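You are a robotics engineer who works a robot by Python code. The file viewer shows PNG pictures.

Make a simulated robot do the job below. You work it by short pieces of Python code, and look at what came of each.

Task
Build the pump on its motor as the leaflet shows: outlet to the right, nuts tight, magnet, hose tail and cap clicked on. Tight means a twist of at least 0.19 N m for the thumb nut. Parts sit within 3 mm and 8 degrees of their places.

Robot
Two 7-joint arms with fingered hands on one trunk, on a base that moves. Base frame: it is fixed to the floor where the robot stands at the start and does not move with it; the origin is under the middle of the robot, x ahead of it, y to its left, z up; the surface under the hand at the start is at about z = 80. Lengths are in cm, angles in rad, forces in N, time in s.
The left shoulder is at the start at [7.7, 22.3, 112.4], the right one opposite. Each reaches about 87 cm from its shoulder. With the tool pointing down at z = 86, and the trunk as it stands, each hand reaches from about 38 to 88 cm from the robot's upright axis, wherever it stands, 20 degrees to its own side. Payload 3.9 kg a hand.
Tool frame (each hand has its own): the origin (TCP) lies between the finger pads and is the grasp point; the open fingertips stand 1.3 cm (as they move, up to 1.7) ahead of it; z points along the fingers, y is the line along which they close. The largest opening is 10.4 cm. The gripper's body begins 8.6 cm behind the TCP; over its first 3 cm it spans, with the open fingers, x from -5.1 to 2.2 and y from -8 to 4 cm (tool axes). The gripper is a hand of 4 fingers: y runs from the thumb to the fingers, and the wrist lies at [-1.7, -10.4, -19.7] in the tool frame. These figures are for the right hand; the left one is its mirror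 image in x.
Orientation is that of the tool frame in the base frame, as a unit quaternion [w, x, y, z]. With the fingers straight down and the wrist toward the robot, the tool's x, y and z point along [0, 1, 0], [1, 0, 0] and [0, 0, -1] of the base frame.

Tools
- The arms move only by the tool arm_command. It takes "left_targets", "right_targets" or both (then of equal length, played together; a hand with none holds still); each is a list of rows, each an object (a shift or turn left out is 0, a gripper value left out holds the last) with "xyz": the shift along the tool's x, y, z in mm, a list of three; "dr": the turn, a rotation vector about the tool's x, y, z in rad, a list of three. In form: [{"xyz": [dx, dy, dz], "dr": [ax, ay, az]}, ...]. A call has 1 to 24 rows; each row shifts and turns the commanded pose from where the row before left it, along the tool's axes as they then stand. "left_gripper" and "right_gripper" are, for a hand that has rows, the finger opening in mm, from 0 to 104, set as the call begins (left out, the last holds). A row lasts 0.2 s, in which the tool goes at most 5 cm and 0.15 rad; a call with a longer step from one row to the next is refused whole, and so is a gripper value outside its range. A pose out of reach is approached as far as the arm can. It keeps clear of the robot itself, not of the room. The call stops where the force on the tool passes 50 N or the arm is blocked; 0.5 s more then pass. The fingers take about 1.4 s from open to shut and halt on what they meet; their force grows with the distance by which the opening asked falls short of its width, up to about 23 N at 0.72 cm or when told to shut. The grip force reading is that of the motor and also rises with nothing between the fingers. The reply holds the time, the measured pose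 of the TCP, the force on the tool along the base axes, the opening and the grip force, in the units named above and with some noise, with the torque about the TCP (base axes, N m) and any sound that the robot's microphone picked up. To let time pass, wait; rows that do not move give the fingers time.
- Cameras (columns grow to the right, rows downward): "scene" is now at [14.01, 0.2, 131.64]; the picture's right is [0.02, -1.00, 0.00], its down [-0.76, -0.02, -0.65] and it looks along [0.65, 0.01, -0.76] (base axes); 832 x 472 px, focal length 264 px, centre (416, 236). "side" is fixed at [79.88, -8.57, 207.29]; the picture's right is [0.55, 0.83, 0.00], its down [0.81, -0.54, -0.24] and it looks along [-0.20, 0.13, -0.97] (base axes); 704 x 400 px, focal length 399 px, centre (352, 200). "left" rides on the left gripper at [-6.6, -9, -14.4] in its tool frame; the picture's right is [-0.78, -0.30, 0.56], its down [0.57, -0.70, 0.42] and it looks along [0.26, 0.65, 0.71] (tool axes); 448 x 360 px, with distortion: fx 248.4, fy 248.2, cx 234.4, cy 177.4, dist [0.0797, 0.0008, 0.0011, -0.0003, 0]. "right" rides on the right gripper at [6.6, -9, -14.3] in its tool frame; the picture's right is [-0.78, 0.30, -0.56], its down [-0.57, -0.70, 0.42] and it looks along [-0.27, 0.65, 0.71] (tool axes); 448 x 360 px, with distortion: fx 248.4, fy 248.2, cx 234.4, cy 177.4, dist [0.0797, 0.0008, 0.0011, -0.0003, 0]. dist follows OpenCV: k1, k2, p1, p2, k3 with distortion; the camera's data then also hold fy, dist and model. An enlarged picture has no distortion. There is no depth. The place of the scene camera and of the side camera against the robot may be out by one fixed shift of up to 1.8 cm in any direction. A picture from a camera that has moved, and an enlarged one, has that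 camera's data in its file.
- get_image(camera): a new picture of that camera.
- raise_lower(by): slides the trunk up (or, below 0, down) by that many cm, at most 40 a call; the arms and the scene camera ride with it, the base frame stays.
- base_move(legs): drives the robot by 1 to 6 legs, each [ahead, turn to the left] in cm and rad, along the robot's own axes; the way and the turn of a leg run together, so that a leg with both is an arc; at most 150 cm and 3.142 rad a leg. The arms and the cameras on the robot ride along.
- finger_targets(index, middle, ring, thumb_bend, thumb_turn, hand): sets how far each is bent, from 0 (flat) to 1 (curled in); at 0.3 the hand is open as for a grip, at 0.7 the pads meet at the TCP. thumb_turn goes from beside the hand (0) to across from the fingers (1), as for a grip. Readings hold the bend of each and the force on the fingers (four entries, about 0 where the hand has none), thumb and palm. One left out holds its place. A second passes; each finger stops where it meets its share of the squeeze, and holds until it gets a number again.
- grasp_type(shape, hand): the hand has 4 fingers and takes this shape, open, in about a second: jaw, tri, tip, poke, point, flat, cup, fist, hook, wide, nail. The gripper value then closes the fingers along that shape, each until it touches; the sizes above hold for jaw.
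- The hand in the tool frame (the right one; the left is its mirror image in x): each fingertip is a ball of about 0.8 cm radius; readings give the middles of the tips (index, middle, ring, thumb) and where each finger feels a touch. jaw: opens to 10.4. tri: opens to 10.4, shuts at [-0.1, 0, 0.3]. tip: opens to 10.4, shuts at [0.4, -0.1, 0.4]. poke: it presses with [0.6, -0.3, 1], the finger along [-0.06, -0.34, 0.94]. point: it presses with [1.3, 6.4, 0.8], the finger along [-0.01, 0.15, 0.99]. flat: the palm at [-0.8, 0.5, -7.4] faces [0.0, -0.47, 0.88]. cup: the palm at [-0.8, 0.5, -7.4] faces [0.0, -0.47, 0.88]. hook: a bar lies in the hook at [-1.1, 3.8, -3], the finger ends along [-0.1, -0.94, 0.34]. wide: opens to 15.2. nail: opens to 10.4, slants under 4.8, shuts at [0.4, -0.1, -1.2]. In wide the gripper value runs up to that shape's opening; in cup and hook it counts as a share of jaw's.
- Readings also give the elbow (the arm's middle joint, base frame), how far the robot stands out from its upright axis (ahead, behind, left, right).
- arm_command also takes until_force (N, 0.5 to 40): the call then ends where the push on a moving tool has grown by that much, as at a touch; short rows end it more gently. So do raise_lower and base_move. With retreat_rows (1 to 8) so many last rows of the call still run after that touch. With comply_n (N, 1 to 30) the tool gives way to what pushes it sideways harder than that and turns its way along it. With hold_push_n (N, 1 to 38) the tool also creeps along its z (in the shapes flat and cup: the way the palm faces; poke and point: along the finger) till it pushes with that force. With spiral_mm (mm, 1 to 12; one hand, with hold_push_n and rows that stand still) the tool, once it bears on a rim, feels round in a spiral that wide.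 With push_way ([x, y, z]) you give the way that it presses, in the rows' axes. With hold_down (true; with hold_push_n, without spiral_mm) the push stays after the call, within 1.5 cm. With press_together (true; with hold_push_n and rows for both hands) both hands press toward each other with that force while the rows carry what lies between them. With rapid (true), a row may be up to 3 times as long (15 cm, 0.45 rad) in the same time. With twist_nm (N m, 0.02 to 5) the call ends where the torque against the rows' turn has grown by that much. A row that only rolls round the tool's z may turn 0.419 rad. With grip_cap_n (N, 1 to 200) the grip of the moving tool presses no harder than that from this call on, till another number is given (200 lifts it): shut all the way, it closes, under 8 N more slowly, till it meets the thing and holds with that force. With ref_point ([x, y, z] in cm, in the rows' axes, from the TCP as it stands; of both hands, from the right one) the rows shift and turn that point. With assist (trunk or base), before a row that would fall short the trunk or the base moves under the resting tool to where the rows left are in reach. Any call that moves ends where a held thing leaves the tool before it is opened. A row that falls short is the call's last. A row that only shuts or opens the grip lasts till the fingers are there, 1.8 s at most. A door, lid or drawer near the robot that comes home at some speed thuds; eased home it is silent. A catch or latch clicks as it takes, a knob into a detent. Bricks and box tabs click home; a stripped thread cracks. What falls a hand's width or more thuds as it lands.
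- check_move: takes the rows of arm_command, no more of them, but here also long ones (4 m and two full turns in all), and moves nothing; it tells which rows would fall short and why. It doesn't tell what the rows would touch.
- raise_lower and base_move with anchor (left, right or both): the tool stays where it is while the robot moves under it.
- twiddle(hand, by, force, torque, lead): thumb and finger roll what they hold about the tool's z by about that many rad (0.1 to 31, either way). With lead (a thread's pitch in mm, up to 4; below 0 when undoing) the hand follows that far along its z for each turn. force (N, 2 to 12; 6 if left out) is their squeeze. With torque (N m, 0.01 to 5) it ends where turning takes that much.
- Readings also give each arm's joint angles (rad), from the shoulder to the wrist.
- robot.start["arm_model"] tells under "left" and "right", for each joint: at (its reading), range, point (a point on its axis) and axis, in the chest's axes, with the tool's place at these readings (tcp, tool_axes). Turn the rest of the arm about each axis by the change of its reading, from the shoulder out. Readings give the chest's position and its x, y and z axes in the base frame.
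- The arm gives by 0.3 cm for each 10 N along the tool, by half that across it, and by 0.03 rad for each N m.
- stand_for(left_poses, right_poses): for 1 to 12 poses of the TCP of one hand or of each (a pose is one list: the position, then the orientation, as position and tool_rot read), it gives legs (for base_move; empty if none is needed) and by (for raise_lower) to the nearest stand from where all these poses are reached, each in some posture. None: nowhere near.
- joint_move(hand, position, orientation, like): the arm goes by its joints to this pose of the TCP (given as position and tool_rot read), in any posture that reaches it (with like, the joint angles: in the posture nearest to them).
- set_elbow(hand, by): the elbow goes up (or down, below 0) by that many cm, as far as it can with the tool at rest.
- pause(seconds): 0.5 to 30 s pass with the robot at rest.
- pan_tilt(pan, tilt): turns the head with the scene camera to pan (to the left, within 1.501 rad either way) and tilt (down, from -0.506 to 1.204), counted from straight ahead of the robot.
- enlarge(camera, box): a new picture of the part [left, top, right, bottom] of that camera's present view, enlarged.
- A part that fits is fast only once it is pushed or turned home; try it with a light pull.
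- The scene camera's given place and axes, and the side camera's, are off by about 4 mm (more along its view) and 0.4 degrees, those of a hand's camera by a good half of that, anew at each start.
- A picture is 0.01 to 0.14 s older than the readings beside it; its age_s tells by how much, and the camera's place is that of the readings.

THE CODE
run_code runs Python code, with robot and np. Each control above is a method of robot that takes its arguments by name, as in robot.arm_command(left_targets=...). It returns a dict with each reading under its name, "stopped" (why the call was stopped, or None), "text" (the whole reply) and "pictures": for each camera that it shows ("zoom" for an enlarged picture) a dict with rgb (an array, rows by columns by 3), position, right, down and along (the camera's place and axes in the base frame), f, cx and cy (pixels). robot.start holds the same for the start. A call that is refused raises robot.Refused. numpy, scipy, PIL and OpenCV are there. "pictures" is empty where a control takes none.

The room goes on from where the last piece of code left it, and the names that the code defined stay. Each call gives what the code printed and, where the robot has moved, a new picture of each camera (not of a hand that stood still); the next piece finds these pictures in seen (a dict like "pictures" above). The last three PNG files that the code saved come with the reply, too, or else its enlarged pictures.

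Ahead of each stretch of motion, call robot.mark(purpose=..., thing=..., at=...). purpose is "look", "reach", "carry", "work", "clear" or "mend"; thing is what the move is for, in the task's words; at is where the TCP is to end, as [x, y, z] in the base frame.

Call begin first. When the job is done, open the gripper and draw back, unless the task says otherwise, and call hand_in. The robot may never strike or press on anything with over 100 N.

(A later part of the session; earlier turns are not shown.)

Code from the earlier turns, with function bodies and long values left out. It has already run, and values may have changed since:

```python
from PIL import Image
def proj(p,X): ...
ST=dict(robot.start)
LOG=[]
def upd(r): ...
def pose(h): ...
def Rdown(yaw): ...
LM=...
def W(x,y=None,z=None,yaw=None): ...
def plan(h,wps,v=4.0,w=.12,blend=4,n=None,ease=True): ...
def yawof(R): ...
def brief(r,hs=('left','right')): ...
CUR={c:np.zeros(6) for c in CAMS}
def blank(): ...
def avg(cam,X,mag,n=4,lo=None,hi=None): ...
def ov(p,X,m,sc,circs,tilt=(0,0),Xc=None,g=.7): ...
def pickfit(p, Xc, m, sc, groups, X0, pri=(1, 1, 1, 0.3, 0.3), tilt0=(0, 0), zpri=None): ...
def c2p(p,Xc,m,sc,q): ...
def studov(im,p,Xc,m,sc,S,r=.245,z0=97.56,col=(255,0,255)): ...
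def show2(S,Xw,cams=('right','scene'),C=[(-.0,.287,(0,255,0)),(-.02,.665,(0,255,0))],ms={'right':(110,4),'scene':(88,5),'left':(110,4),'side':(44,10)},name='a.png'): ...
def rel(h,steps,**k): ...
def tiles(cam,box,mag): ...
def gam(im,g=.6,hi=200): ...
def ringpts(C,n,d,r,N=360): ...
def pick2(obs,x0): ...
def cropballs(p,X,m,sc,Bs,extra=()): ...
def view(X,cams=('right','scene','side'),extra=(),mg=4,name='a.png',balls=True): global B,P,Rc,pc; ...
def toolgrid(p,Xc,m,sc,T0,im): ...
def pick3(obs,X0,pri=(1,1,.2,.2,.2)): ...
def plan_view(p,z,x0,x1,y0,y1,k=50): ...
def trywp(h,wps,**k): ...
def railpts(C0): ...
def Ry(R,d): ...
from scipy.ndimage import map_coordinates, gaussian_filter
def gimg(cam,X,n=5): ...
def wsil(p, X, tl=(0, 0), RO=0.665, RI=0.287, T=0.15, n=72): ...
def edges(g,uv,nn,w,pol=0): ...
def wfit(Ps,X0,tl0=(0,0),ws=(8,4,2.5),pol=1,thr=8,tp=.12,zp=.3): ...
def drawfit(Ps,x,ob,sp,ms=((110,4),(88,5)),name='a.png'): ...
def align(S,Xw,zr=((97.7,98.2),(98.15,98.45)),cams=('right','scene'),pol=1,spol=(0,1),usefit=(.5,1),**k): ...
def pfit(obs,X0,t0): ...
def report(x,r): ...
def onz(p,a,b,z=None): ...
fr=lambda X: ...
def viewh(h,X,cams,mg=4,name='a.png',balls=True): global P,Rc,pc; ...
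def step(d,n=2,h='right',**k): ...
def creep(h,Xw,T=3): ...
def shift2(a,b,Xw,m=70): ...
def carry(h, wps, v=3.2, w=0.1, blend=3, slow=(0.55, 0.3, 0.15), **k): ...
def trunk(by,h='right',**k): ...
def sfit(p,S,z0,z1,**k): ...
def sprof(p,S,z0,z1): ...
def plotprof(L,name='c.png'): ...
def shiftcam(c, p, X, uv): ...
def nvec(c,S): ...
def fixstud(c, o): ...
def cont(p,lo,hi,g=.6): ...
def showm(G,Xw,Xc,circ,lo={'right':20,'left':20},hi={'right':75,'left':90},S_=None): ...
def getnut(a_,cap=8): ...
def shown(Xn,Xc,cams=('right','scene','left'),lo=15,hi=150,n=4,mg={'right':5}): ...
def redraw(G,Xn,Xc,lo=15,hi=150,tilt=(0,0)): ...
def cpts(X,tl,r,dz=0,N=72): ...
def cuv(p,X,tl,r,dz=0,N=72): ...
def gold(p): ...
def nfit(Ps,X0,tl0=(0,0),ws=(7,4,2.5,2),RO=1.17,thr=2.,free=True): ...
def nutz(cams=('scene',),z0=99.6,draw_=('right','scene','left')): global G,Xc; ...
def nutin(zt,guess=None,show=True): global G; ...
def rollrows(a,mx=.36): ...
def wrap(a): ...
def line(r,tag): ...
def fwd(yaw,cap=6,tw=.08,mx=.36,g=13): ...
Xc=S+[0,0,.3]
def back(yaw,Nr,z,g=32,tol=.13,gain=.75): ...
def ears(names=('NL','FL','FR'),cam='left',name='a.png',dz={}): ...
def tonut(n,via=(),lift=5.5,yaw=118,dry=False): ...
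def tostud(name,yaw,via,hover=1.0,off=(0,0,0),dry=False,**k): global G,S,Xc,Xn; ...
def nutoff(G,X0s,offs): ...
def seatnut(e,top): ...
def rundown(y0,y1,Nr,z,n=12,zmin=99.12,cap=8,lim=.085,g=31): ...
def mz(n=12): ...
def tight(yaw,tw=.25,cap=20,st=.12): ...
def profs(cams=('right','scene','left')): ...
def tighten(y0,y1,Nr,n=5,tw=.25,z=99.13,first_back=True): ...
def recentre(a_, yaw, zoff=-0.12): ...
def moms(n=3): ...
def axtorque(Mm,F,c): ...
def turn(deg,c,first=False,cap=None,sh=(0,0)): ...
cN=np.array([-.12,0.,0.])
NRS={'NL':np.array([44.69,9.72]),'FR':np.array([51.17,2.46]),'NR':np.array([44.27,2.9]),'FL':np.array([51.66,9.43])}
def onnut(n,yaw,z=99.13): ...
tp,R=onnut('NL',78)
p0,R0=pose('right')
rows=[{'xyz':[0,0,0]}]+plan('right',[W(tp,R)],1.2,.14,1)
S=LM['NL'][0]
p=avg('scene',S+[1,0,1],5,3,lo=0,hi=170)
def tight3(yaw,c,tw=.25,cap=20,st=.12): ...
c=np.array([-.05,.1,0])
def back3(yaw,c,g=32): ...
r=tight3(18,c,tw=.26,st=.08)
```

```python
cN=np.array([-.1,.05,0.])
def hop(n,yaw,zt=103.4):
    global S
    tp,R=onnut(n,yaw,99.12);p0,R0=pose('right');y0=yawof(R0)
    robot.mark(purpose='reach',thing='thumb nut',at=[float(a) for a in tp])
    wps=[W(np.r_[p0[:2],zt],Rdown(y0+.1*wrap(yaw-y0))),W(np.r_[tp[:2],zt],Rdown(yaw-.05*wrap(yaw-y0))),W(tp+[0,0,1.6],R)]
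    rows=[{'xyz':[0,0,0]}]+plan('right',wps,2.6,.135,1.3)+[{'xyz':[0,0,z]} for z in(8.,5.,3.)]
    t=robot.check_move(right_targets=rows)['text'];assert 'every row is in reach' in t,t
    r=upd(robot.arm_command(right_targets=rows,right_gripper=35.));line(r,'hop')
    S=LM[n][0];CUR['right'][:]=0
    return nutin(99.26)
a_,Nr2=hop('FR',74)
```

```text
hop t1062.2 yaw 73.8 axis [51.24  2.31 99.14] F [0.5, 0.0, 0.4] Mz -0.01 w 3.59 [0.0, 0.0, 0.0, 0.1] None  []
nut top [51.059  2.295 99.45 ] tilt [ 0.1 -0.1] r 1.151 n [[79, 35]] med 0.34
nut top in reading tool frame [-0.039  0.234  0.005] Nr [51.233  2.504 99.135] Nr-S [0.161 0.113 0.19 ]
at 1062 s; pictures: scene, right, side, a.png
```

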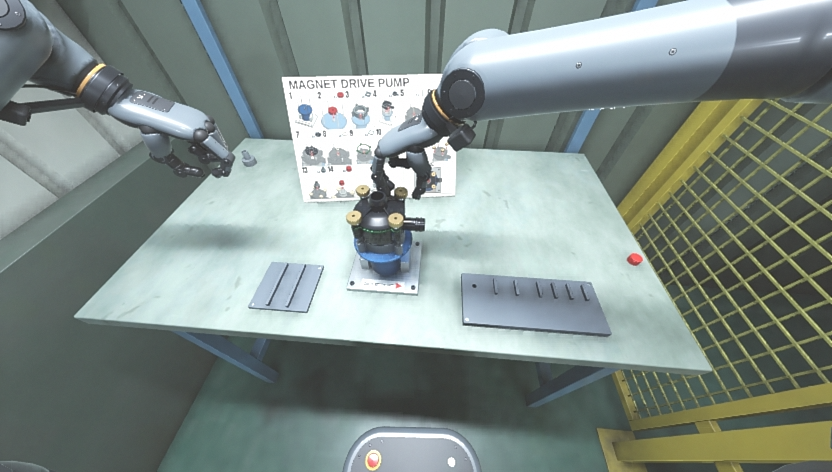

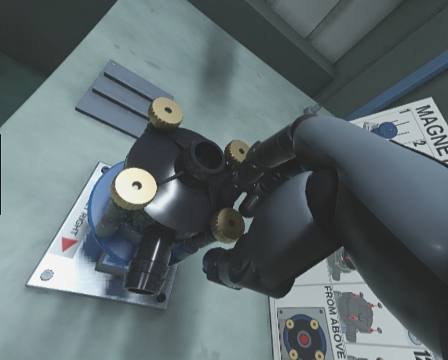

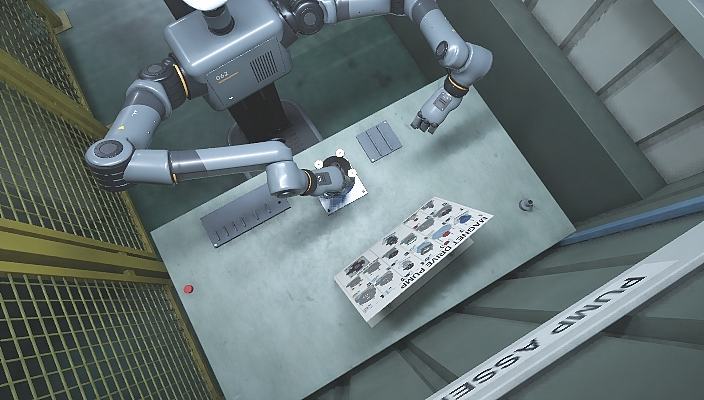

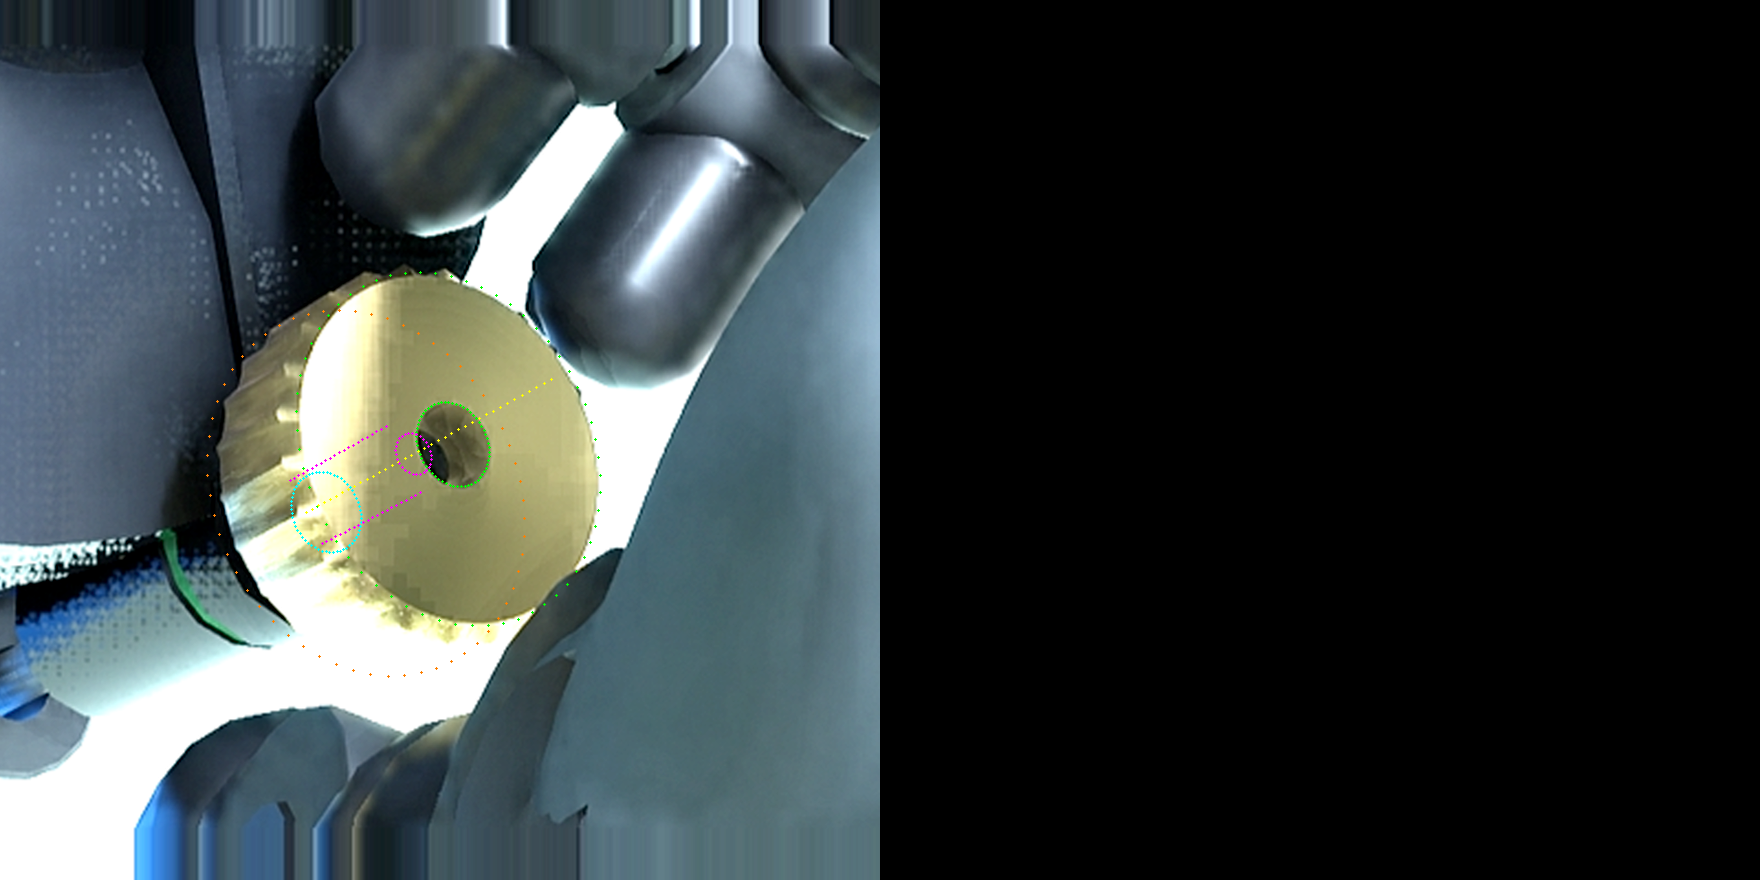

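```python
def tight3(yaw,c,tw=.26,cap=20,st=.09,sh=None):
    p,R=pose('right');a=np.radians(wrap(yawof(R)-yaw));n=int(np.ceil(a/st))
    rows=([{'xyz':[float(x)*10 for x in sh]}] if sh is not None else [])+[{'xyz':[0,0,0]}]*2+[{'xyz':[0,0,0],'dr':[0,0,float(a/n)]}]*n
    r=upd(robot.arm_command(right_targets=rows,right_gripper=6.,grip_cap_n=cap,twist_nm=tw,ref_point=[float(x) for x in c]));line(r,'tight');p,R=pose('right')
    print('   ',r['stopped'],ST['right_moment'],'F tool',(R.T@ST['right_wrist_force']).round(1),ST['right_fingertips']);return r
robot.mark(purpose='work',thing='thumb nut',at=[float(a) for a in pose('right')[0]])
c=np.array([-.1,.08,0]);r=tight3(8,c,sh=(.03,.1,.08))
G=shown(np.r_[S[:2],99.26],S+[0,0,.3],cams=('right','left'))
```

```text
tight t1065.3 yaw 39.3 axis [51.08  2.67 99.02] F [-1.6, 1.2, 0.4] Mz 0.27 w 1.26 [11.9, 9.1, 0.0, 17.6] [[0.61, 0.91, 0.26], [-0.98, 1.05, 0.46], None, [-0.25, -1.21, 0.27]] stopped in row 11 (right hand): the torque grew by the amount asked; the commanded pose is []
    stopped in row 11 (right hand): the torque grew by the amount asked; the commanded pose is now the measured one [0.03, -0.02, 0.27] F tool [ 1.9 -0.5 -0.4] [[0.78, 1.09, 0.3], [-1.14, 1.33, 0.41], [-3.04, -0.41, -6.41], [-0.14, -1.54, 0.23]]
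at 1065 s; pictures: scene, right, side, a.png
```

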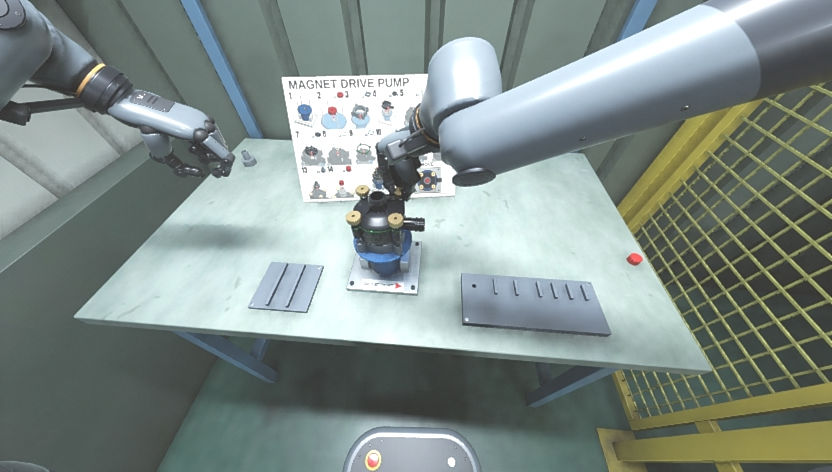

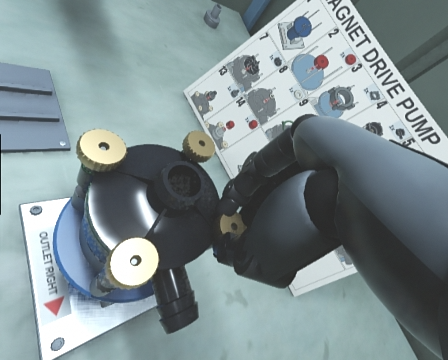

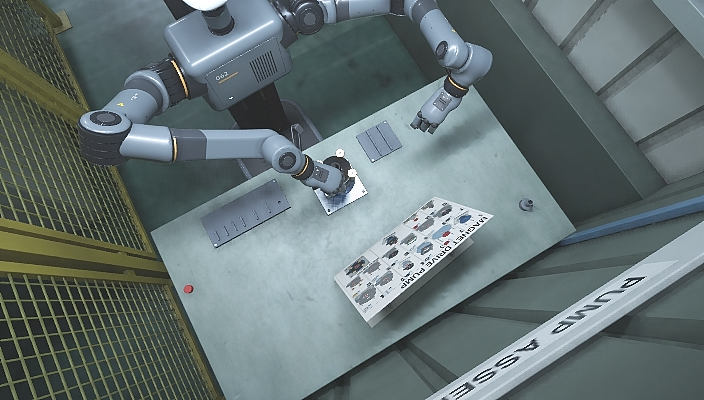

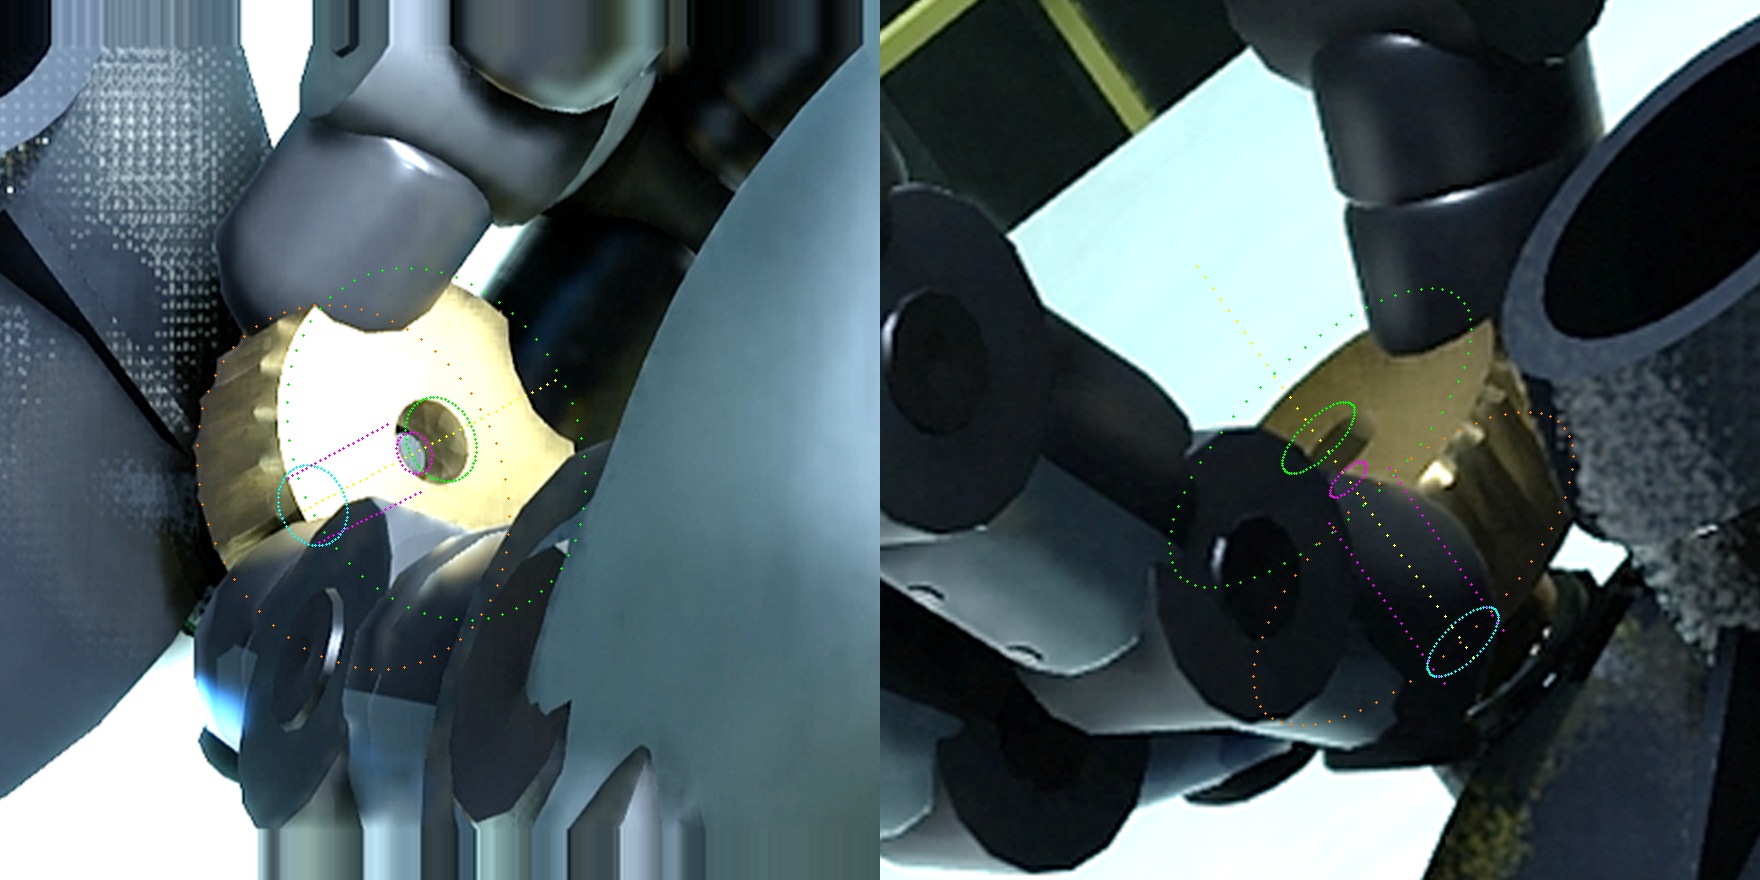

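```python
def hop(n,yaw,zt=103.4):
    global S
    tp,R=onnut(n,yaw,99.08);p0,R0=pose('right');y0=yawof(R0)
    robot.mark(purpose='reach',thing='thumb nut',at=[float(a) for a in tp])
    wps=[W(np.r_[p0[:2],zt],Rdown(y0+.1*wrap(yaw-y0))),W(np.r_[tp[:2],zt],Rdown(yaw-.05*wrap(yaw-y0))),W(tp+[0,0,1.6],R)]
    rows=[{'xyz':[0,0,0]}]+plan('right',wps,2.8,.142,1.3)+[{'xyz':[0,0,z]} for z in(10.,6.)]
    print(len(rows));t=robot.check_move(right_targets=rows)['text'];assert 'every row is in reach' in t,t
    r=upd(robot.arm_command(right_targets=rows,right_gripper=35.));line(r,'hop')
    S=LM[n][0];CUR['right'][:]=0
    return nutin(99.25)
a_,Nr2=hop('NR',160)
```

```text
20
hop t1070.8 yaw 159.5 axis [44.24  2.94 99.06] F [0.4, 0.1, -0.7] Mz 0.0 w 3.33 [0.1, 0.0, 0.0, 0.1] None  []
nut top [44.5    2.505 99.808] tilt [ 0.1 -0.1] r 1.136 n [[63, 27]] med 0.41
nut top in reading tool frame [-0.217  0.113  0.142] Nr [44.22   3.072 98.918] Nr-S [ 0.054  0.245 -0.017]
at 1071 s; pictures: scene, right, side, a.png
```

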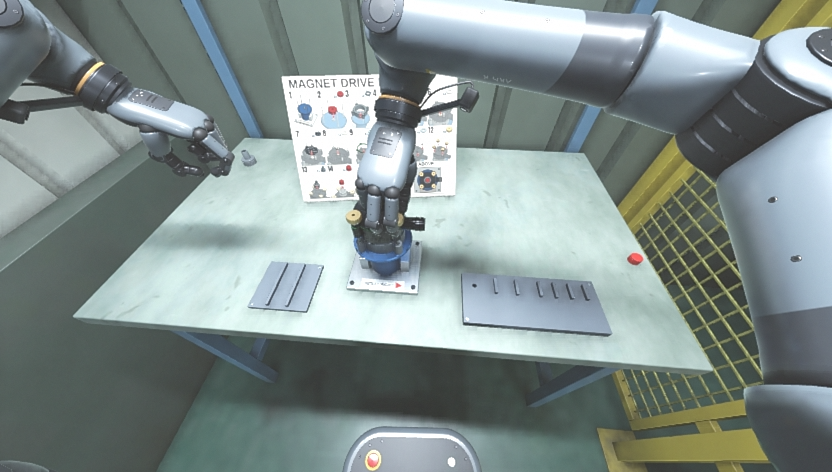

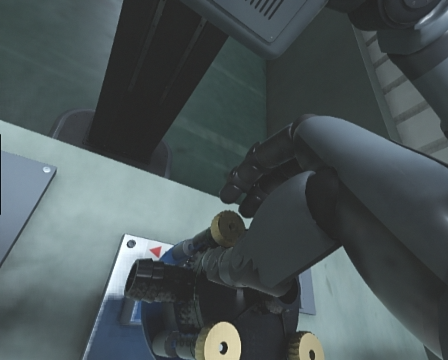

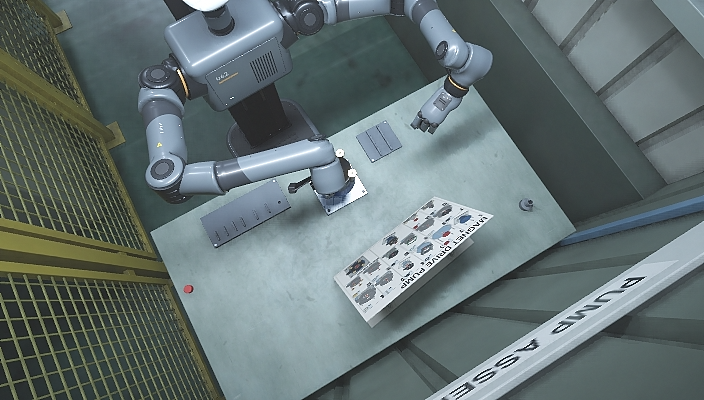

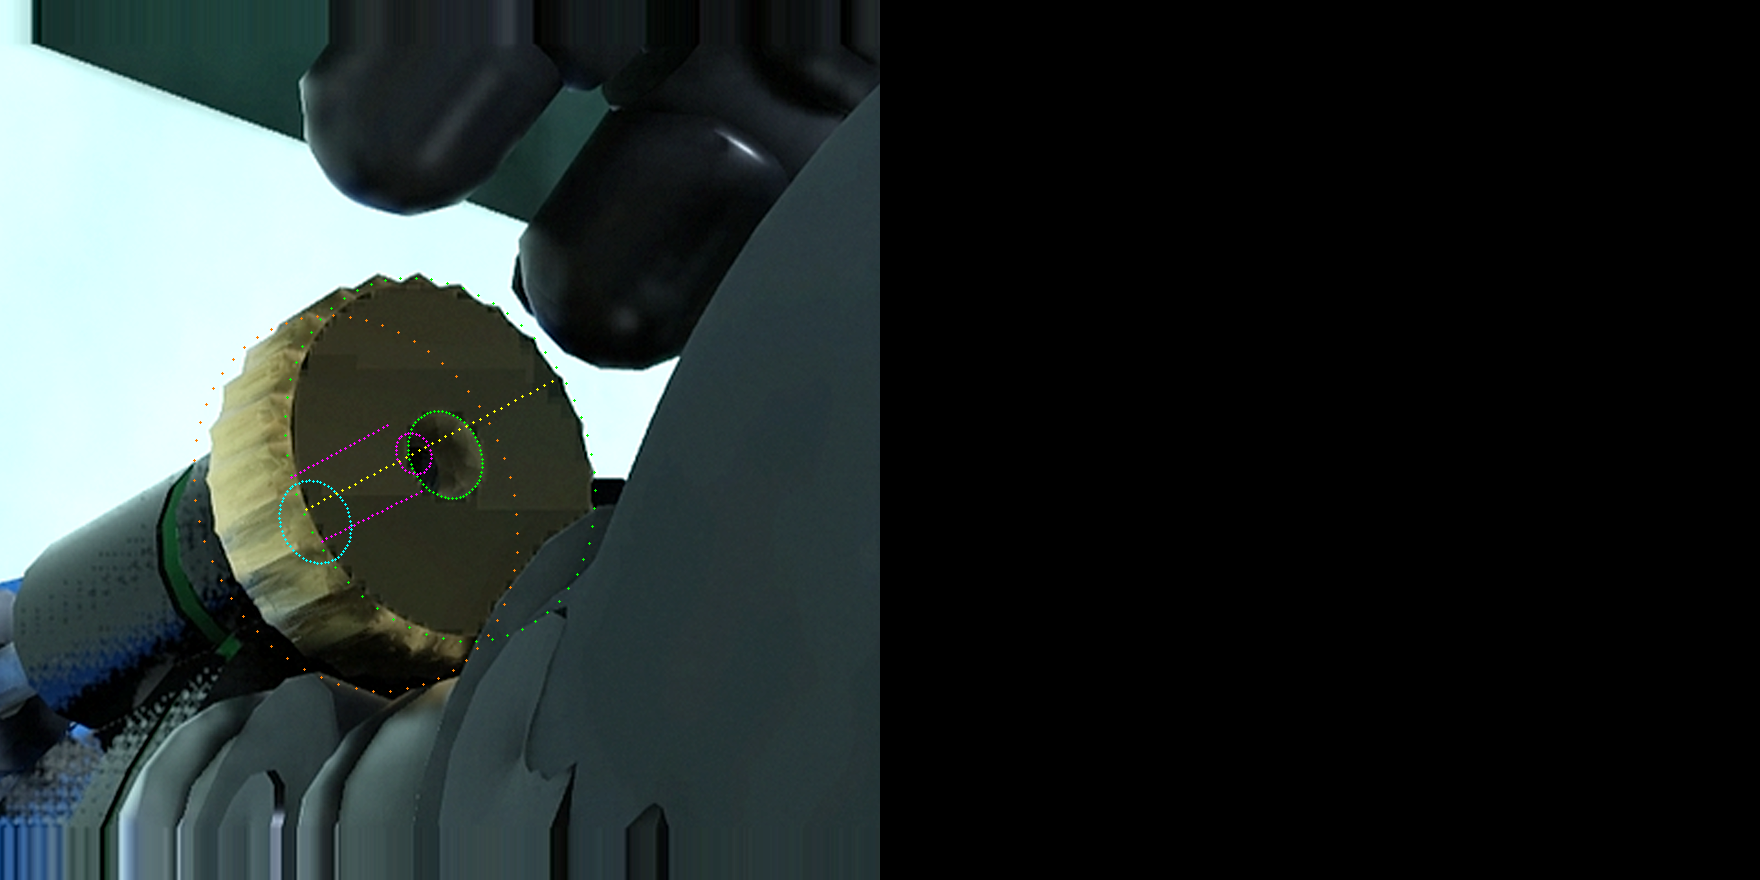

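```python
robot.mark(purpose='work',thing='thumb nut',at=[float(a) for a in pose('right')[0]])
c=np.array([-.13,.03,0]);r=tight3(106,c,sh=(0,0,.06))
blank()
```

```text
tight t1074.6 yaw 106.3 axis [44.16  2.95 99.03] F [-0.4, -2.7, 0.6] Mz 0.16 w 1.55 [11.0, 7.3, 0.0, 18.2] [[0.43, 1.04, 0.44], [-0.8, 1.19, 0.37], None, [-0.11, -1.12, 0.24]]  []
    None [-0.01, 0.01, 0.16] F tool [ 1.1 -2.5 -0.6] [[0.88, 1.57, 0.4], [-1.15, 1.53, 0.34], [-2.98, -0.36, -6.38], [-0.14, -1.6, 0.3]]
at 1075 s; pictures: scene, right, side, z.png
```

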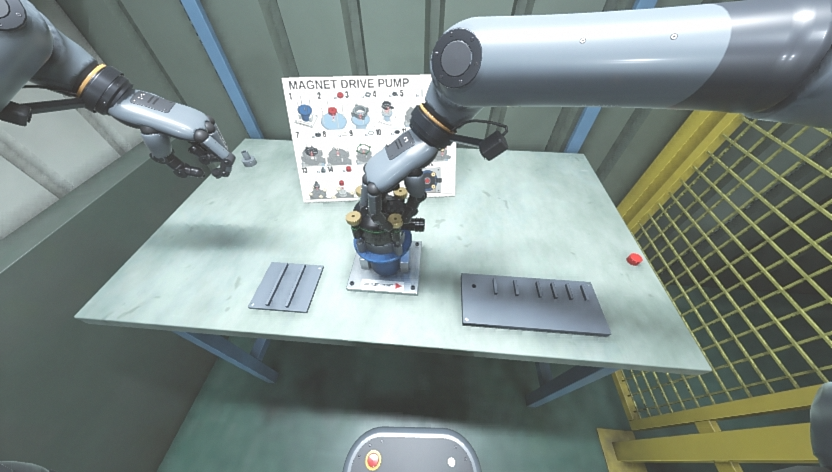

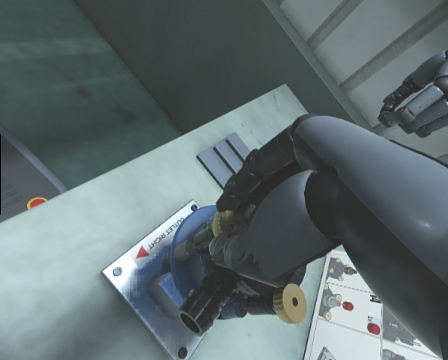

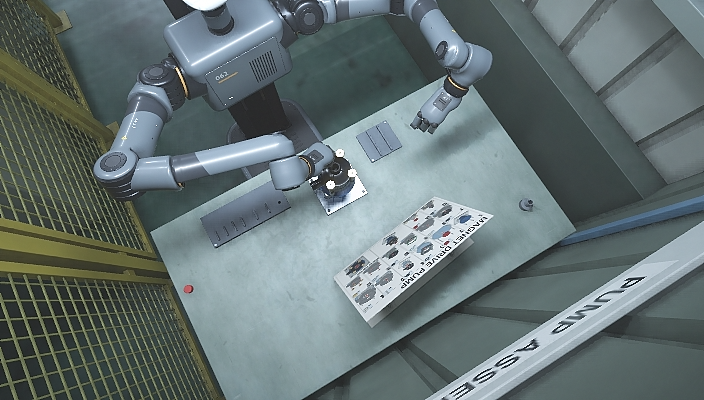

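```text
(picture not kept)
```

```python
r=back3(166,c)
r=tight3(106,c)
blank()
```

```text
back t1077.2 yaw 165.6 axis [44.24  2.83 99.16] F [0.0, 0.6, -0.2] Mz 0.01 w 3.18 [0.1, 0.1, 0.0, 0.0] None  []
tight t1083.7 yaw 107.4 axis [44.11  2.89 99.05] F [-1.9, -1.5, -0.4] Mz 0.12 w 1.62 [7.7, 10.2, 0.1, 14.5] [[0.39, 1.04, 0.35], [-0.88, 1.09, 0.3], None, [0.27, -0.93, 0.23]] stopped in row 14 (right hand): the torque grew by the amount asked; the commanded pose is []
    stopped in row 14 (right hand): the torque grew by the amount asked; the commanded pose is now the measured one [0.02, 0.04, 0.12] F tool [ 2.3 -0.9  0.4] [[0.8, 1.34, 0.33], [-1.1, 1.58, 0.3], [-2.97, -0.33, -6.37], [0.55, -1.41, 0.2]]
at 1084 s; pictures: scene, side, z.png
```

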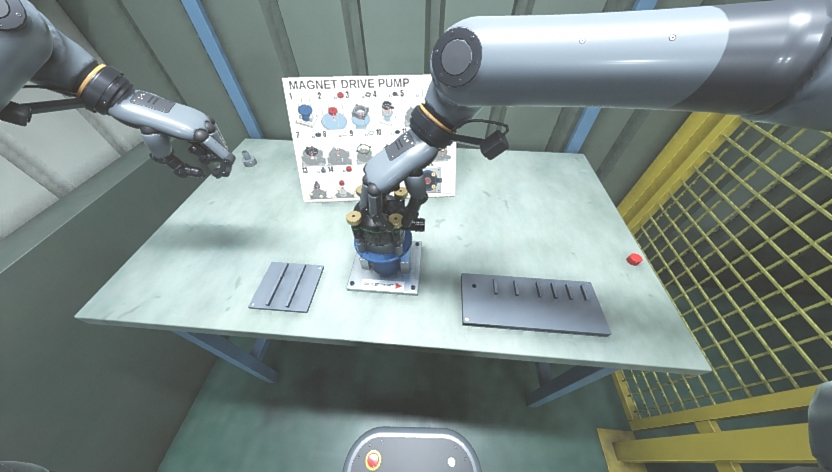

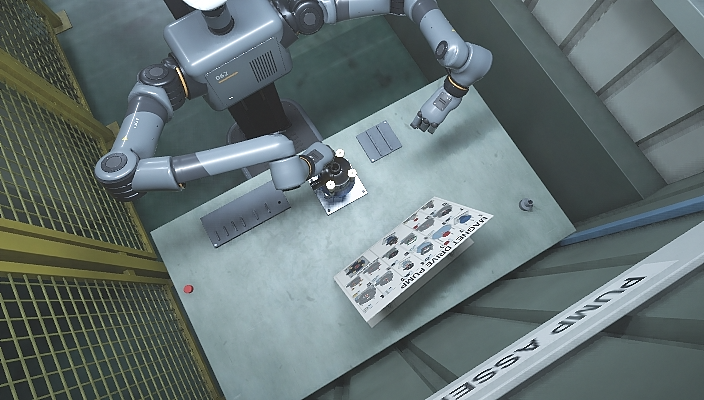

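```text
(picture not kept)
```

```python
r=back3(150,c)
a_,Nr2=nutin(99.24)
print(ST['right_fingertips'])
```

```text
back t1086.1 yaw 149.6 axis [44.3   2.93 99.22] F [-0.5, 0.0, -0.4] Mz -0.01 w 3.37 [0.0, 0.1, 0.0, 0.1] None  []
nut top [44.43   2.524 99.593] tilt [ 0.2 -0. ] r 1.145 n [[66, 24]] med 0.45
nut top in reading tool frame [-0.22   0.14   0.014] Nr [44.28   3.08  99.205] Nr-S [0.114 0.253 0.27 ]
[[0.93, 2.41, 0.37], [-1.06, 2.48, 0.36], [-3.01, -0.73, -5.35], [-0.05, -2.48, 0.33]]
at 1086 s; pictures: scene, right, side, a.png
```

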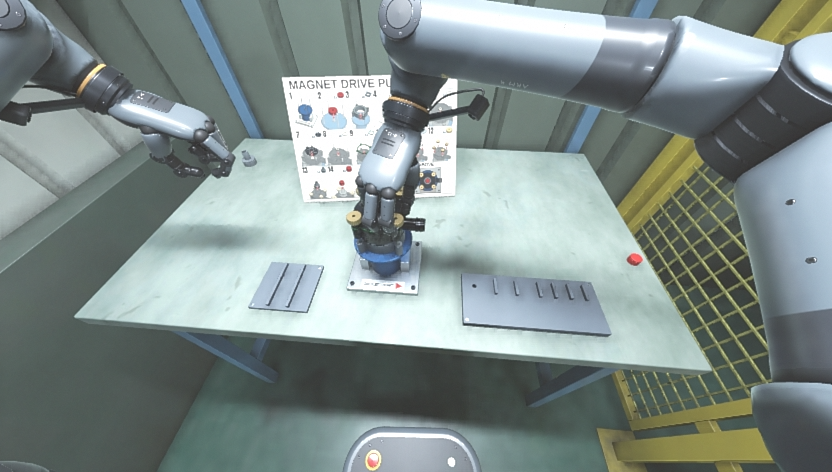

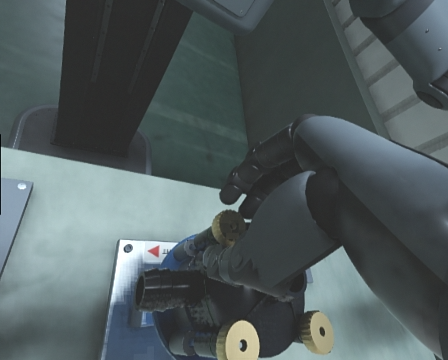

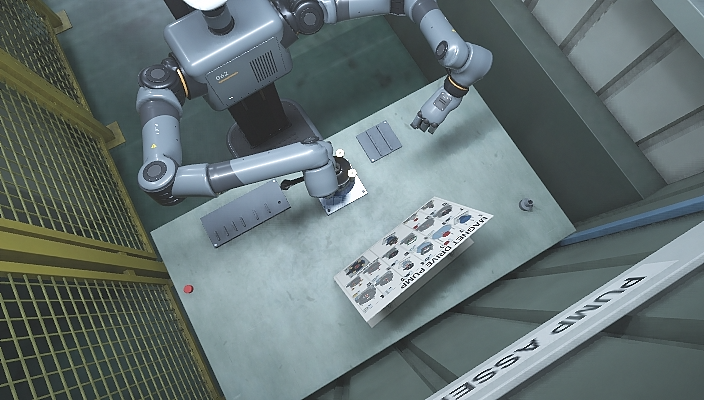

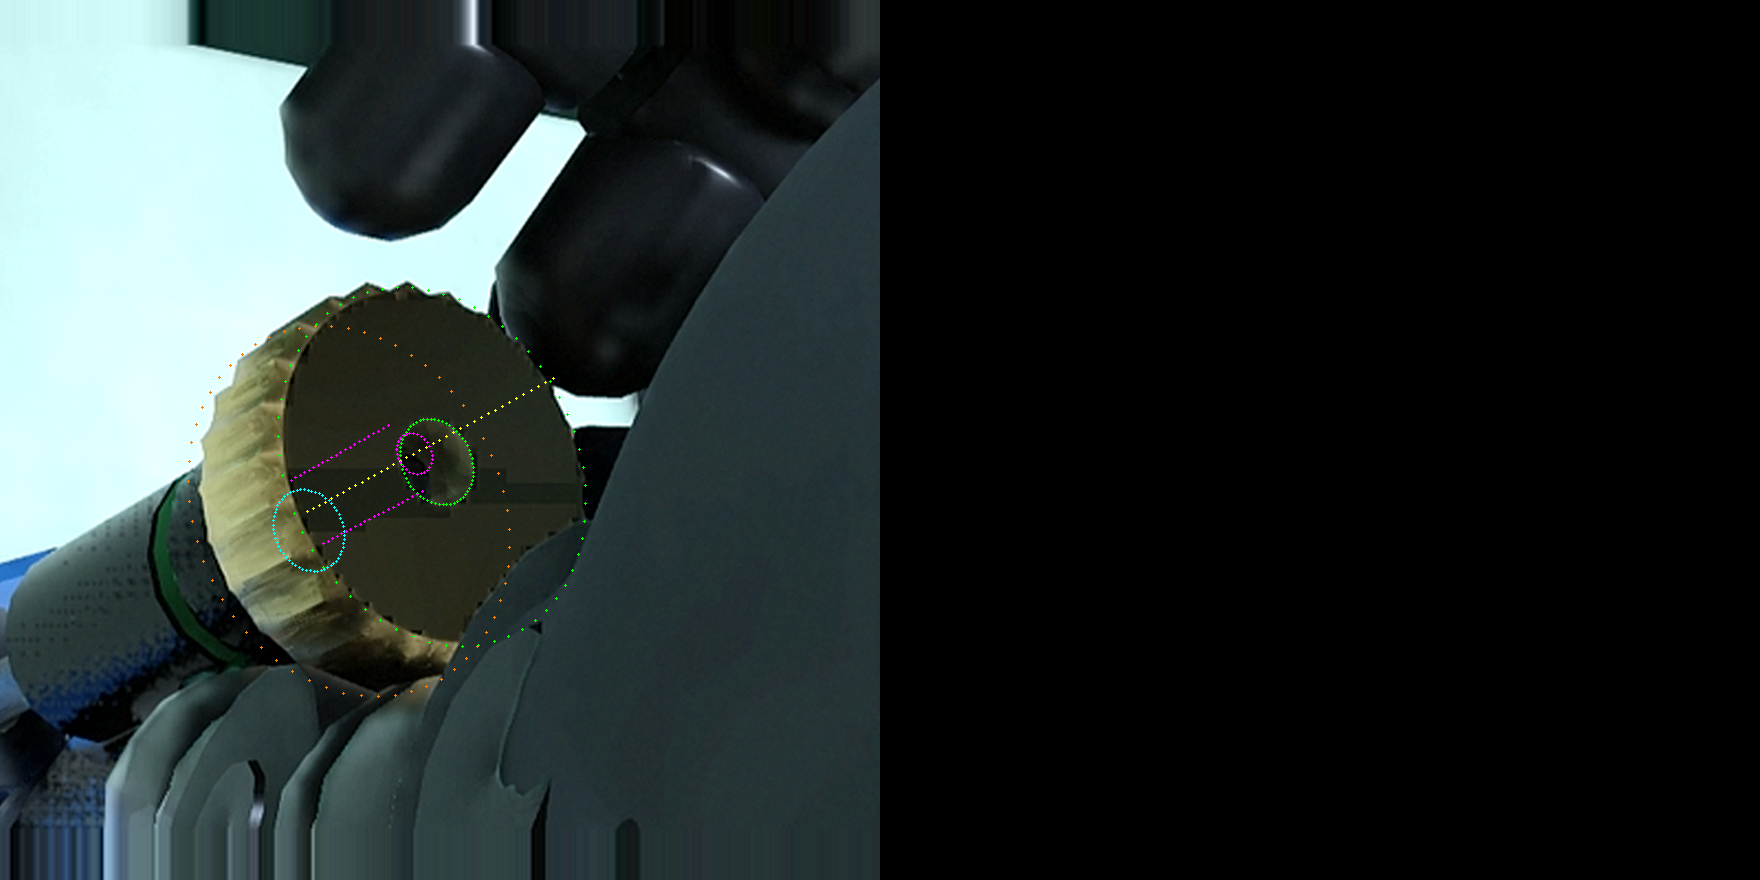

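```python
r=tight3(108,np.array([-.1,.08,0]),sh=(-.1,.05,.1),st=.07,tw=.25)
blank()
```

```text
tight t1091.2 yaw 108.3 axis [44.27  2.88 98.96] F [-0.3, -1.7, 0.3] Mz 0.22 w 1.5 [12.3, 11.1, 0.1, 19.6] [[0.48, 0.98, 0.32], [-0.85, 1.04, 0.45], None, [0.01, -1.23, 0.18]]  []
    None [0.05, 0.0, 0.22] F tool [ 0.8 -1.5 -0.3] [[0.77, 1.35, 0.32], [-1.12, 1.4, 0.39], [-2.91, -0.43, -6.55], [-0.03, -1.72, 0.23]]
at 1091 s; pictures: scene, right, side, z.png
```

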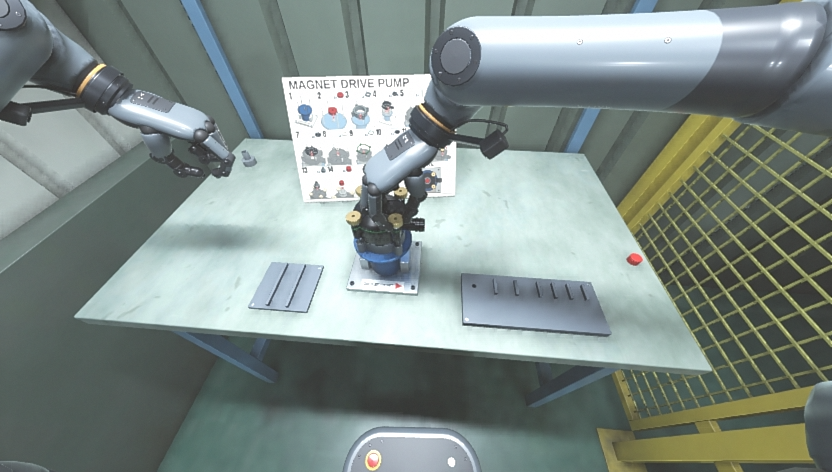

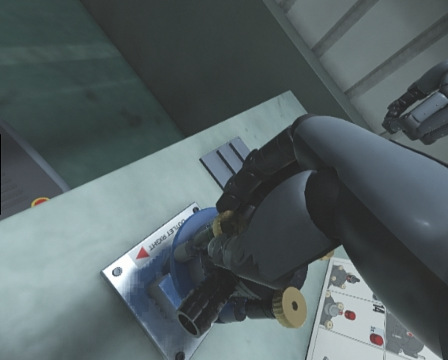

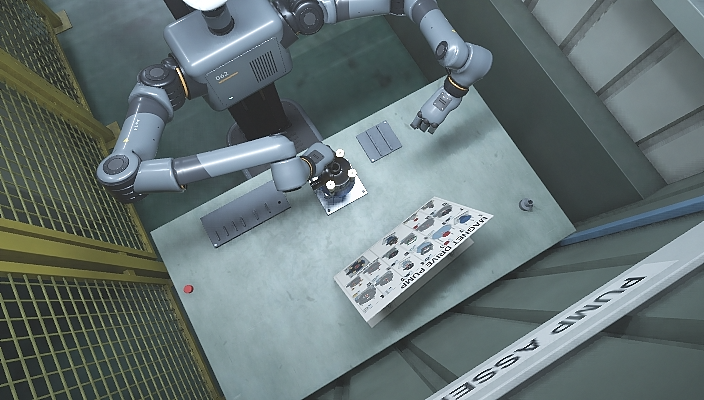

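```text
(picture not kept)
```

```python
Mm,F=moms(5);print(Mm,F,[L['right_moment'][2] for L in LOG[-6:]])
zt=nutz(z0=99.22,draw_=('scene','right'))
for n in('NL',):
    S0=S;S=LM[n][0];Gs=shown(np.r_[S[:2],99.26],S+[0,0,.3],cams=('scene',));x,ob=nfit([Gs['scene']],np.r_[S[:2],99.26]);o,d=Gs['scene']['position'],x[:3]-Gs['scene']['position'];t=(S[:2]-o[:2])@d[:2]/(d[:2]@d[:2]);print(n,o+t*d);S=S0
redraw(G,np.r_[S[:2],zt],Xc)
```

```text
[ 0.037 -0.003  0.215] [-0.8  -1.15 -0.25] [0.22, 0.24, 0.27, 0.25, 0.25, 0.06]
nut top [44.146  2.829 99.288] tilt [ 0.3 -0.1] r 1.172 n [[67, 36]] med 0.11
scene top z on the stud axis 99.268 side [-0.001  0.004]
nut top [44.744  9.786 99.115] tilt [-0.2 -0.1] r 1.181 n [[73, 36]] med 0.34
NL [44.603  9.736 99.257]
at 1094 s; pictures: scene, side, a.png
```

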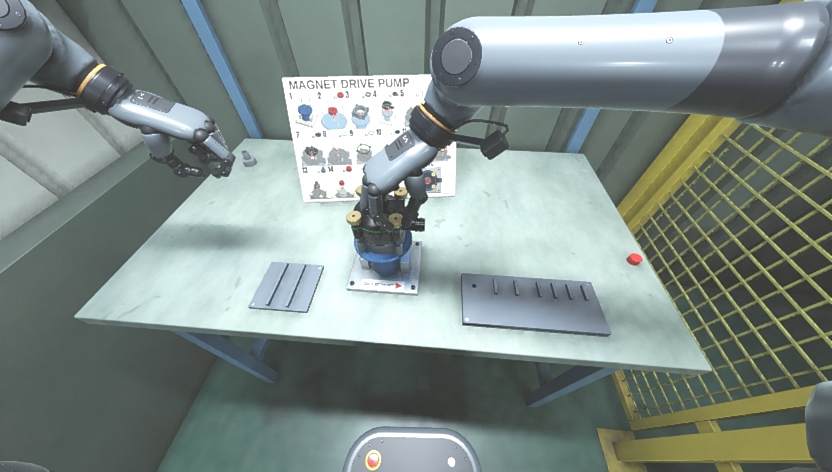

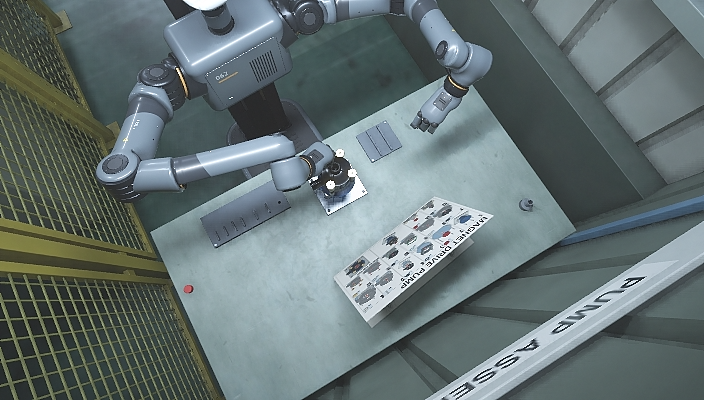

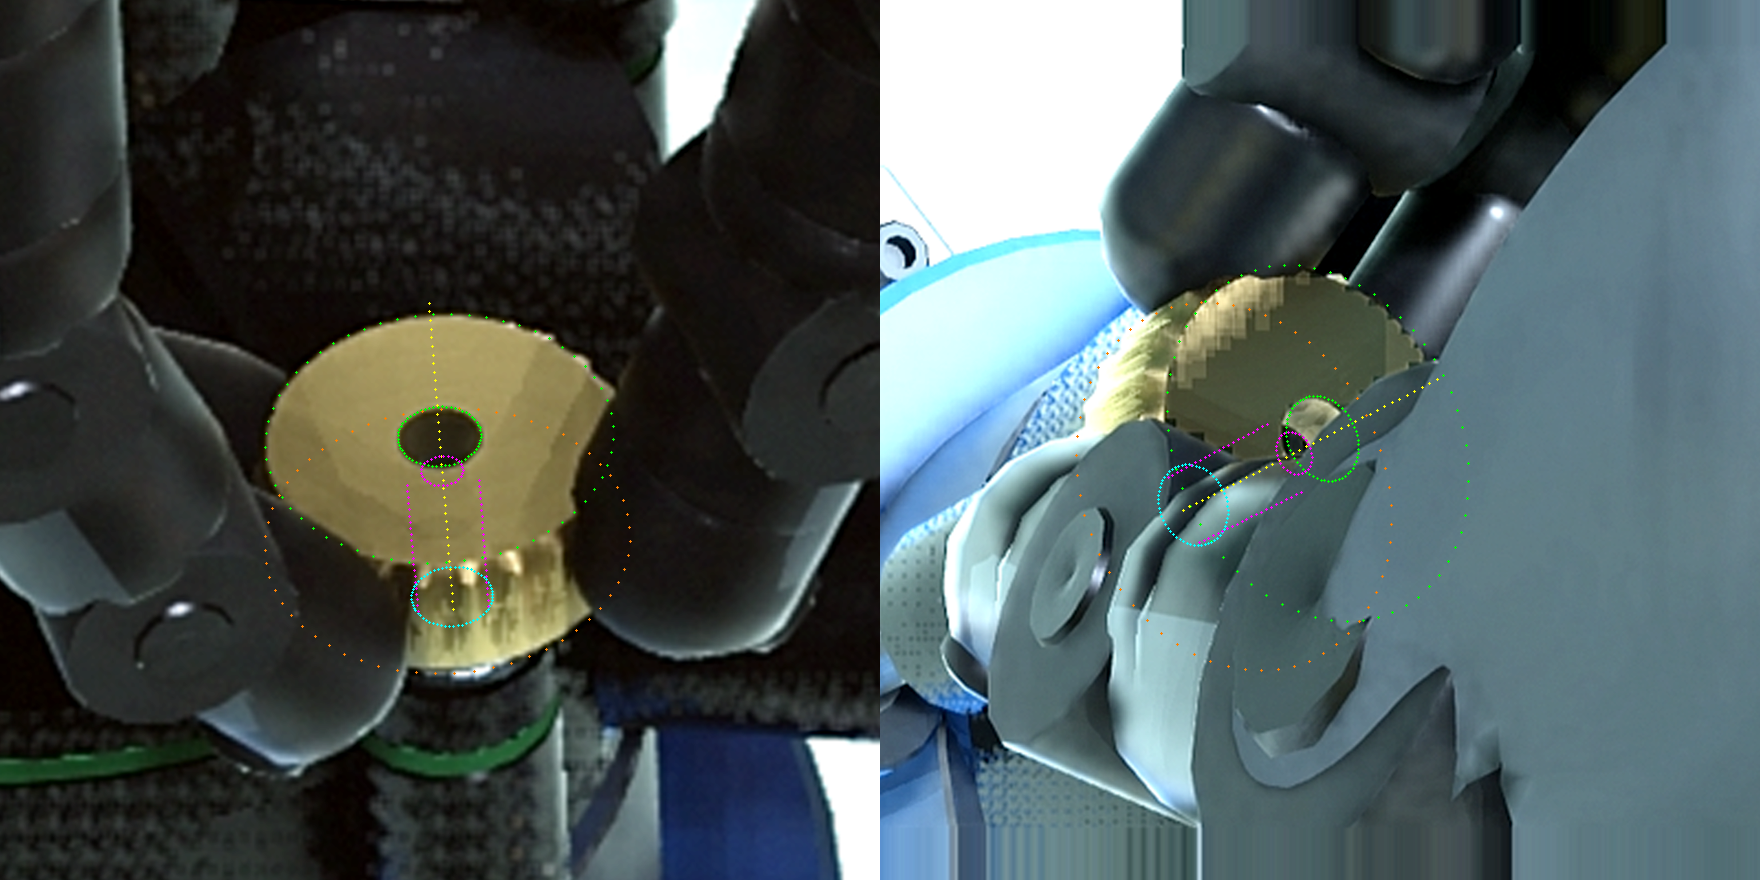

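```python
def knurl(n,cam='scene'):
    # brightness round the nut's side, by azimuth: shows how far it has turned
    X=LM[n][0];p=gimg(cam,np.r_[X[:2],99.],5);d=p['position']-X;a0=np.arctan2(d[1],d[0]);th=a0+np.radians(np.arange(-45,45.1,.5));out=[]
    for z in np.arange(98.45,98.95,.04):
        uv=proj(p,np.c_[X[0]+1.22*np.cos(th),X[1]+1.22*np.sin(th),z+0*th]);out.append(map_coordinates(p['raw'].mean(2),[uv[:,1],uv[:,0]],order=1))
    return np.mean(out,0),p
K0={n:knurl(n) for n in('NL',)}
a_,Nr2=hop('FL',150)
```

```text
12
hop t1097.5 yaw 149.7 axis [51.94  9.39 99.  ] F [-0.1, -0.6, 0.3] Mz -0.02 w 3.66 [0.0, 0.0, 0.0, 0.0] None  []
nut top [51.874  9.096 99.707] tilt [0.4 0.3] r 1.126 n [[84, 29]] med 0.48
nut top in reading tool frame [ 0.035  0.271 -0.121] Nr [51.678  9.387 99.119] Nr-S [0.169 0.087 0.182]
at 1097 s; pictures: scene, right, side, a.png
```

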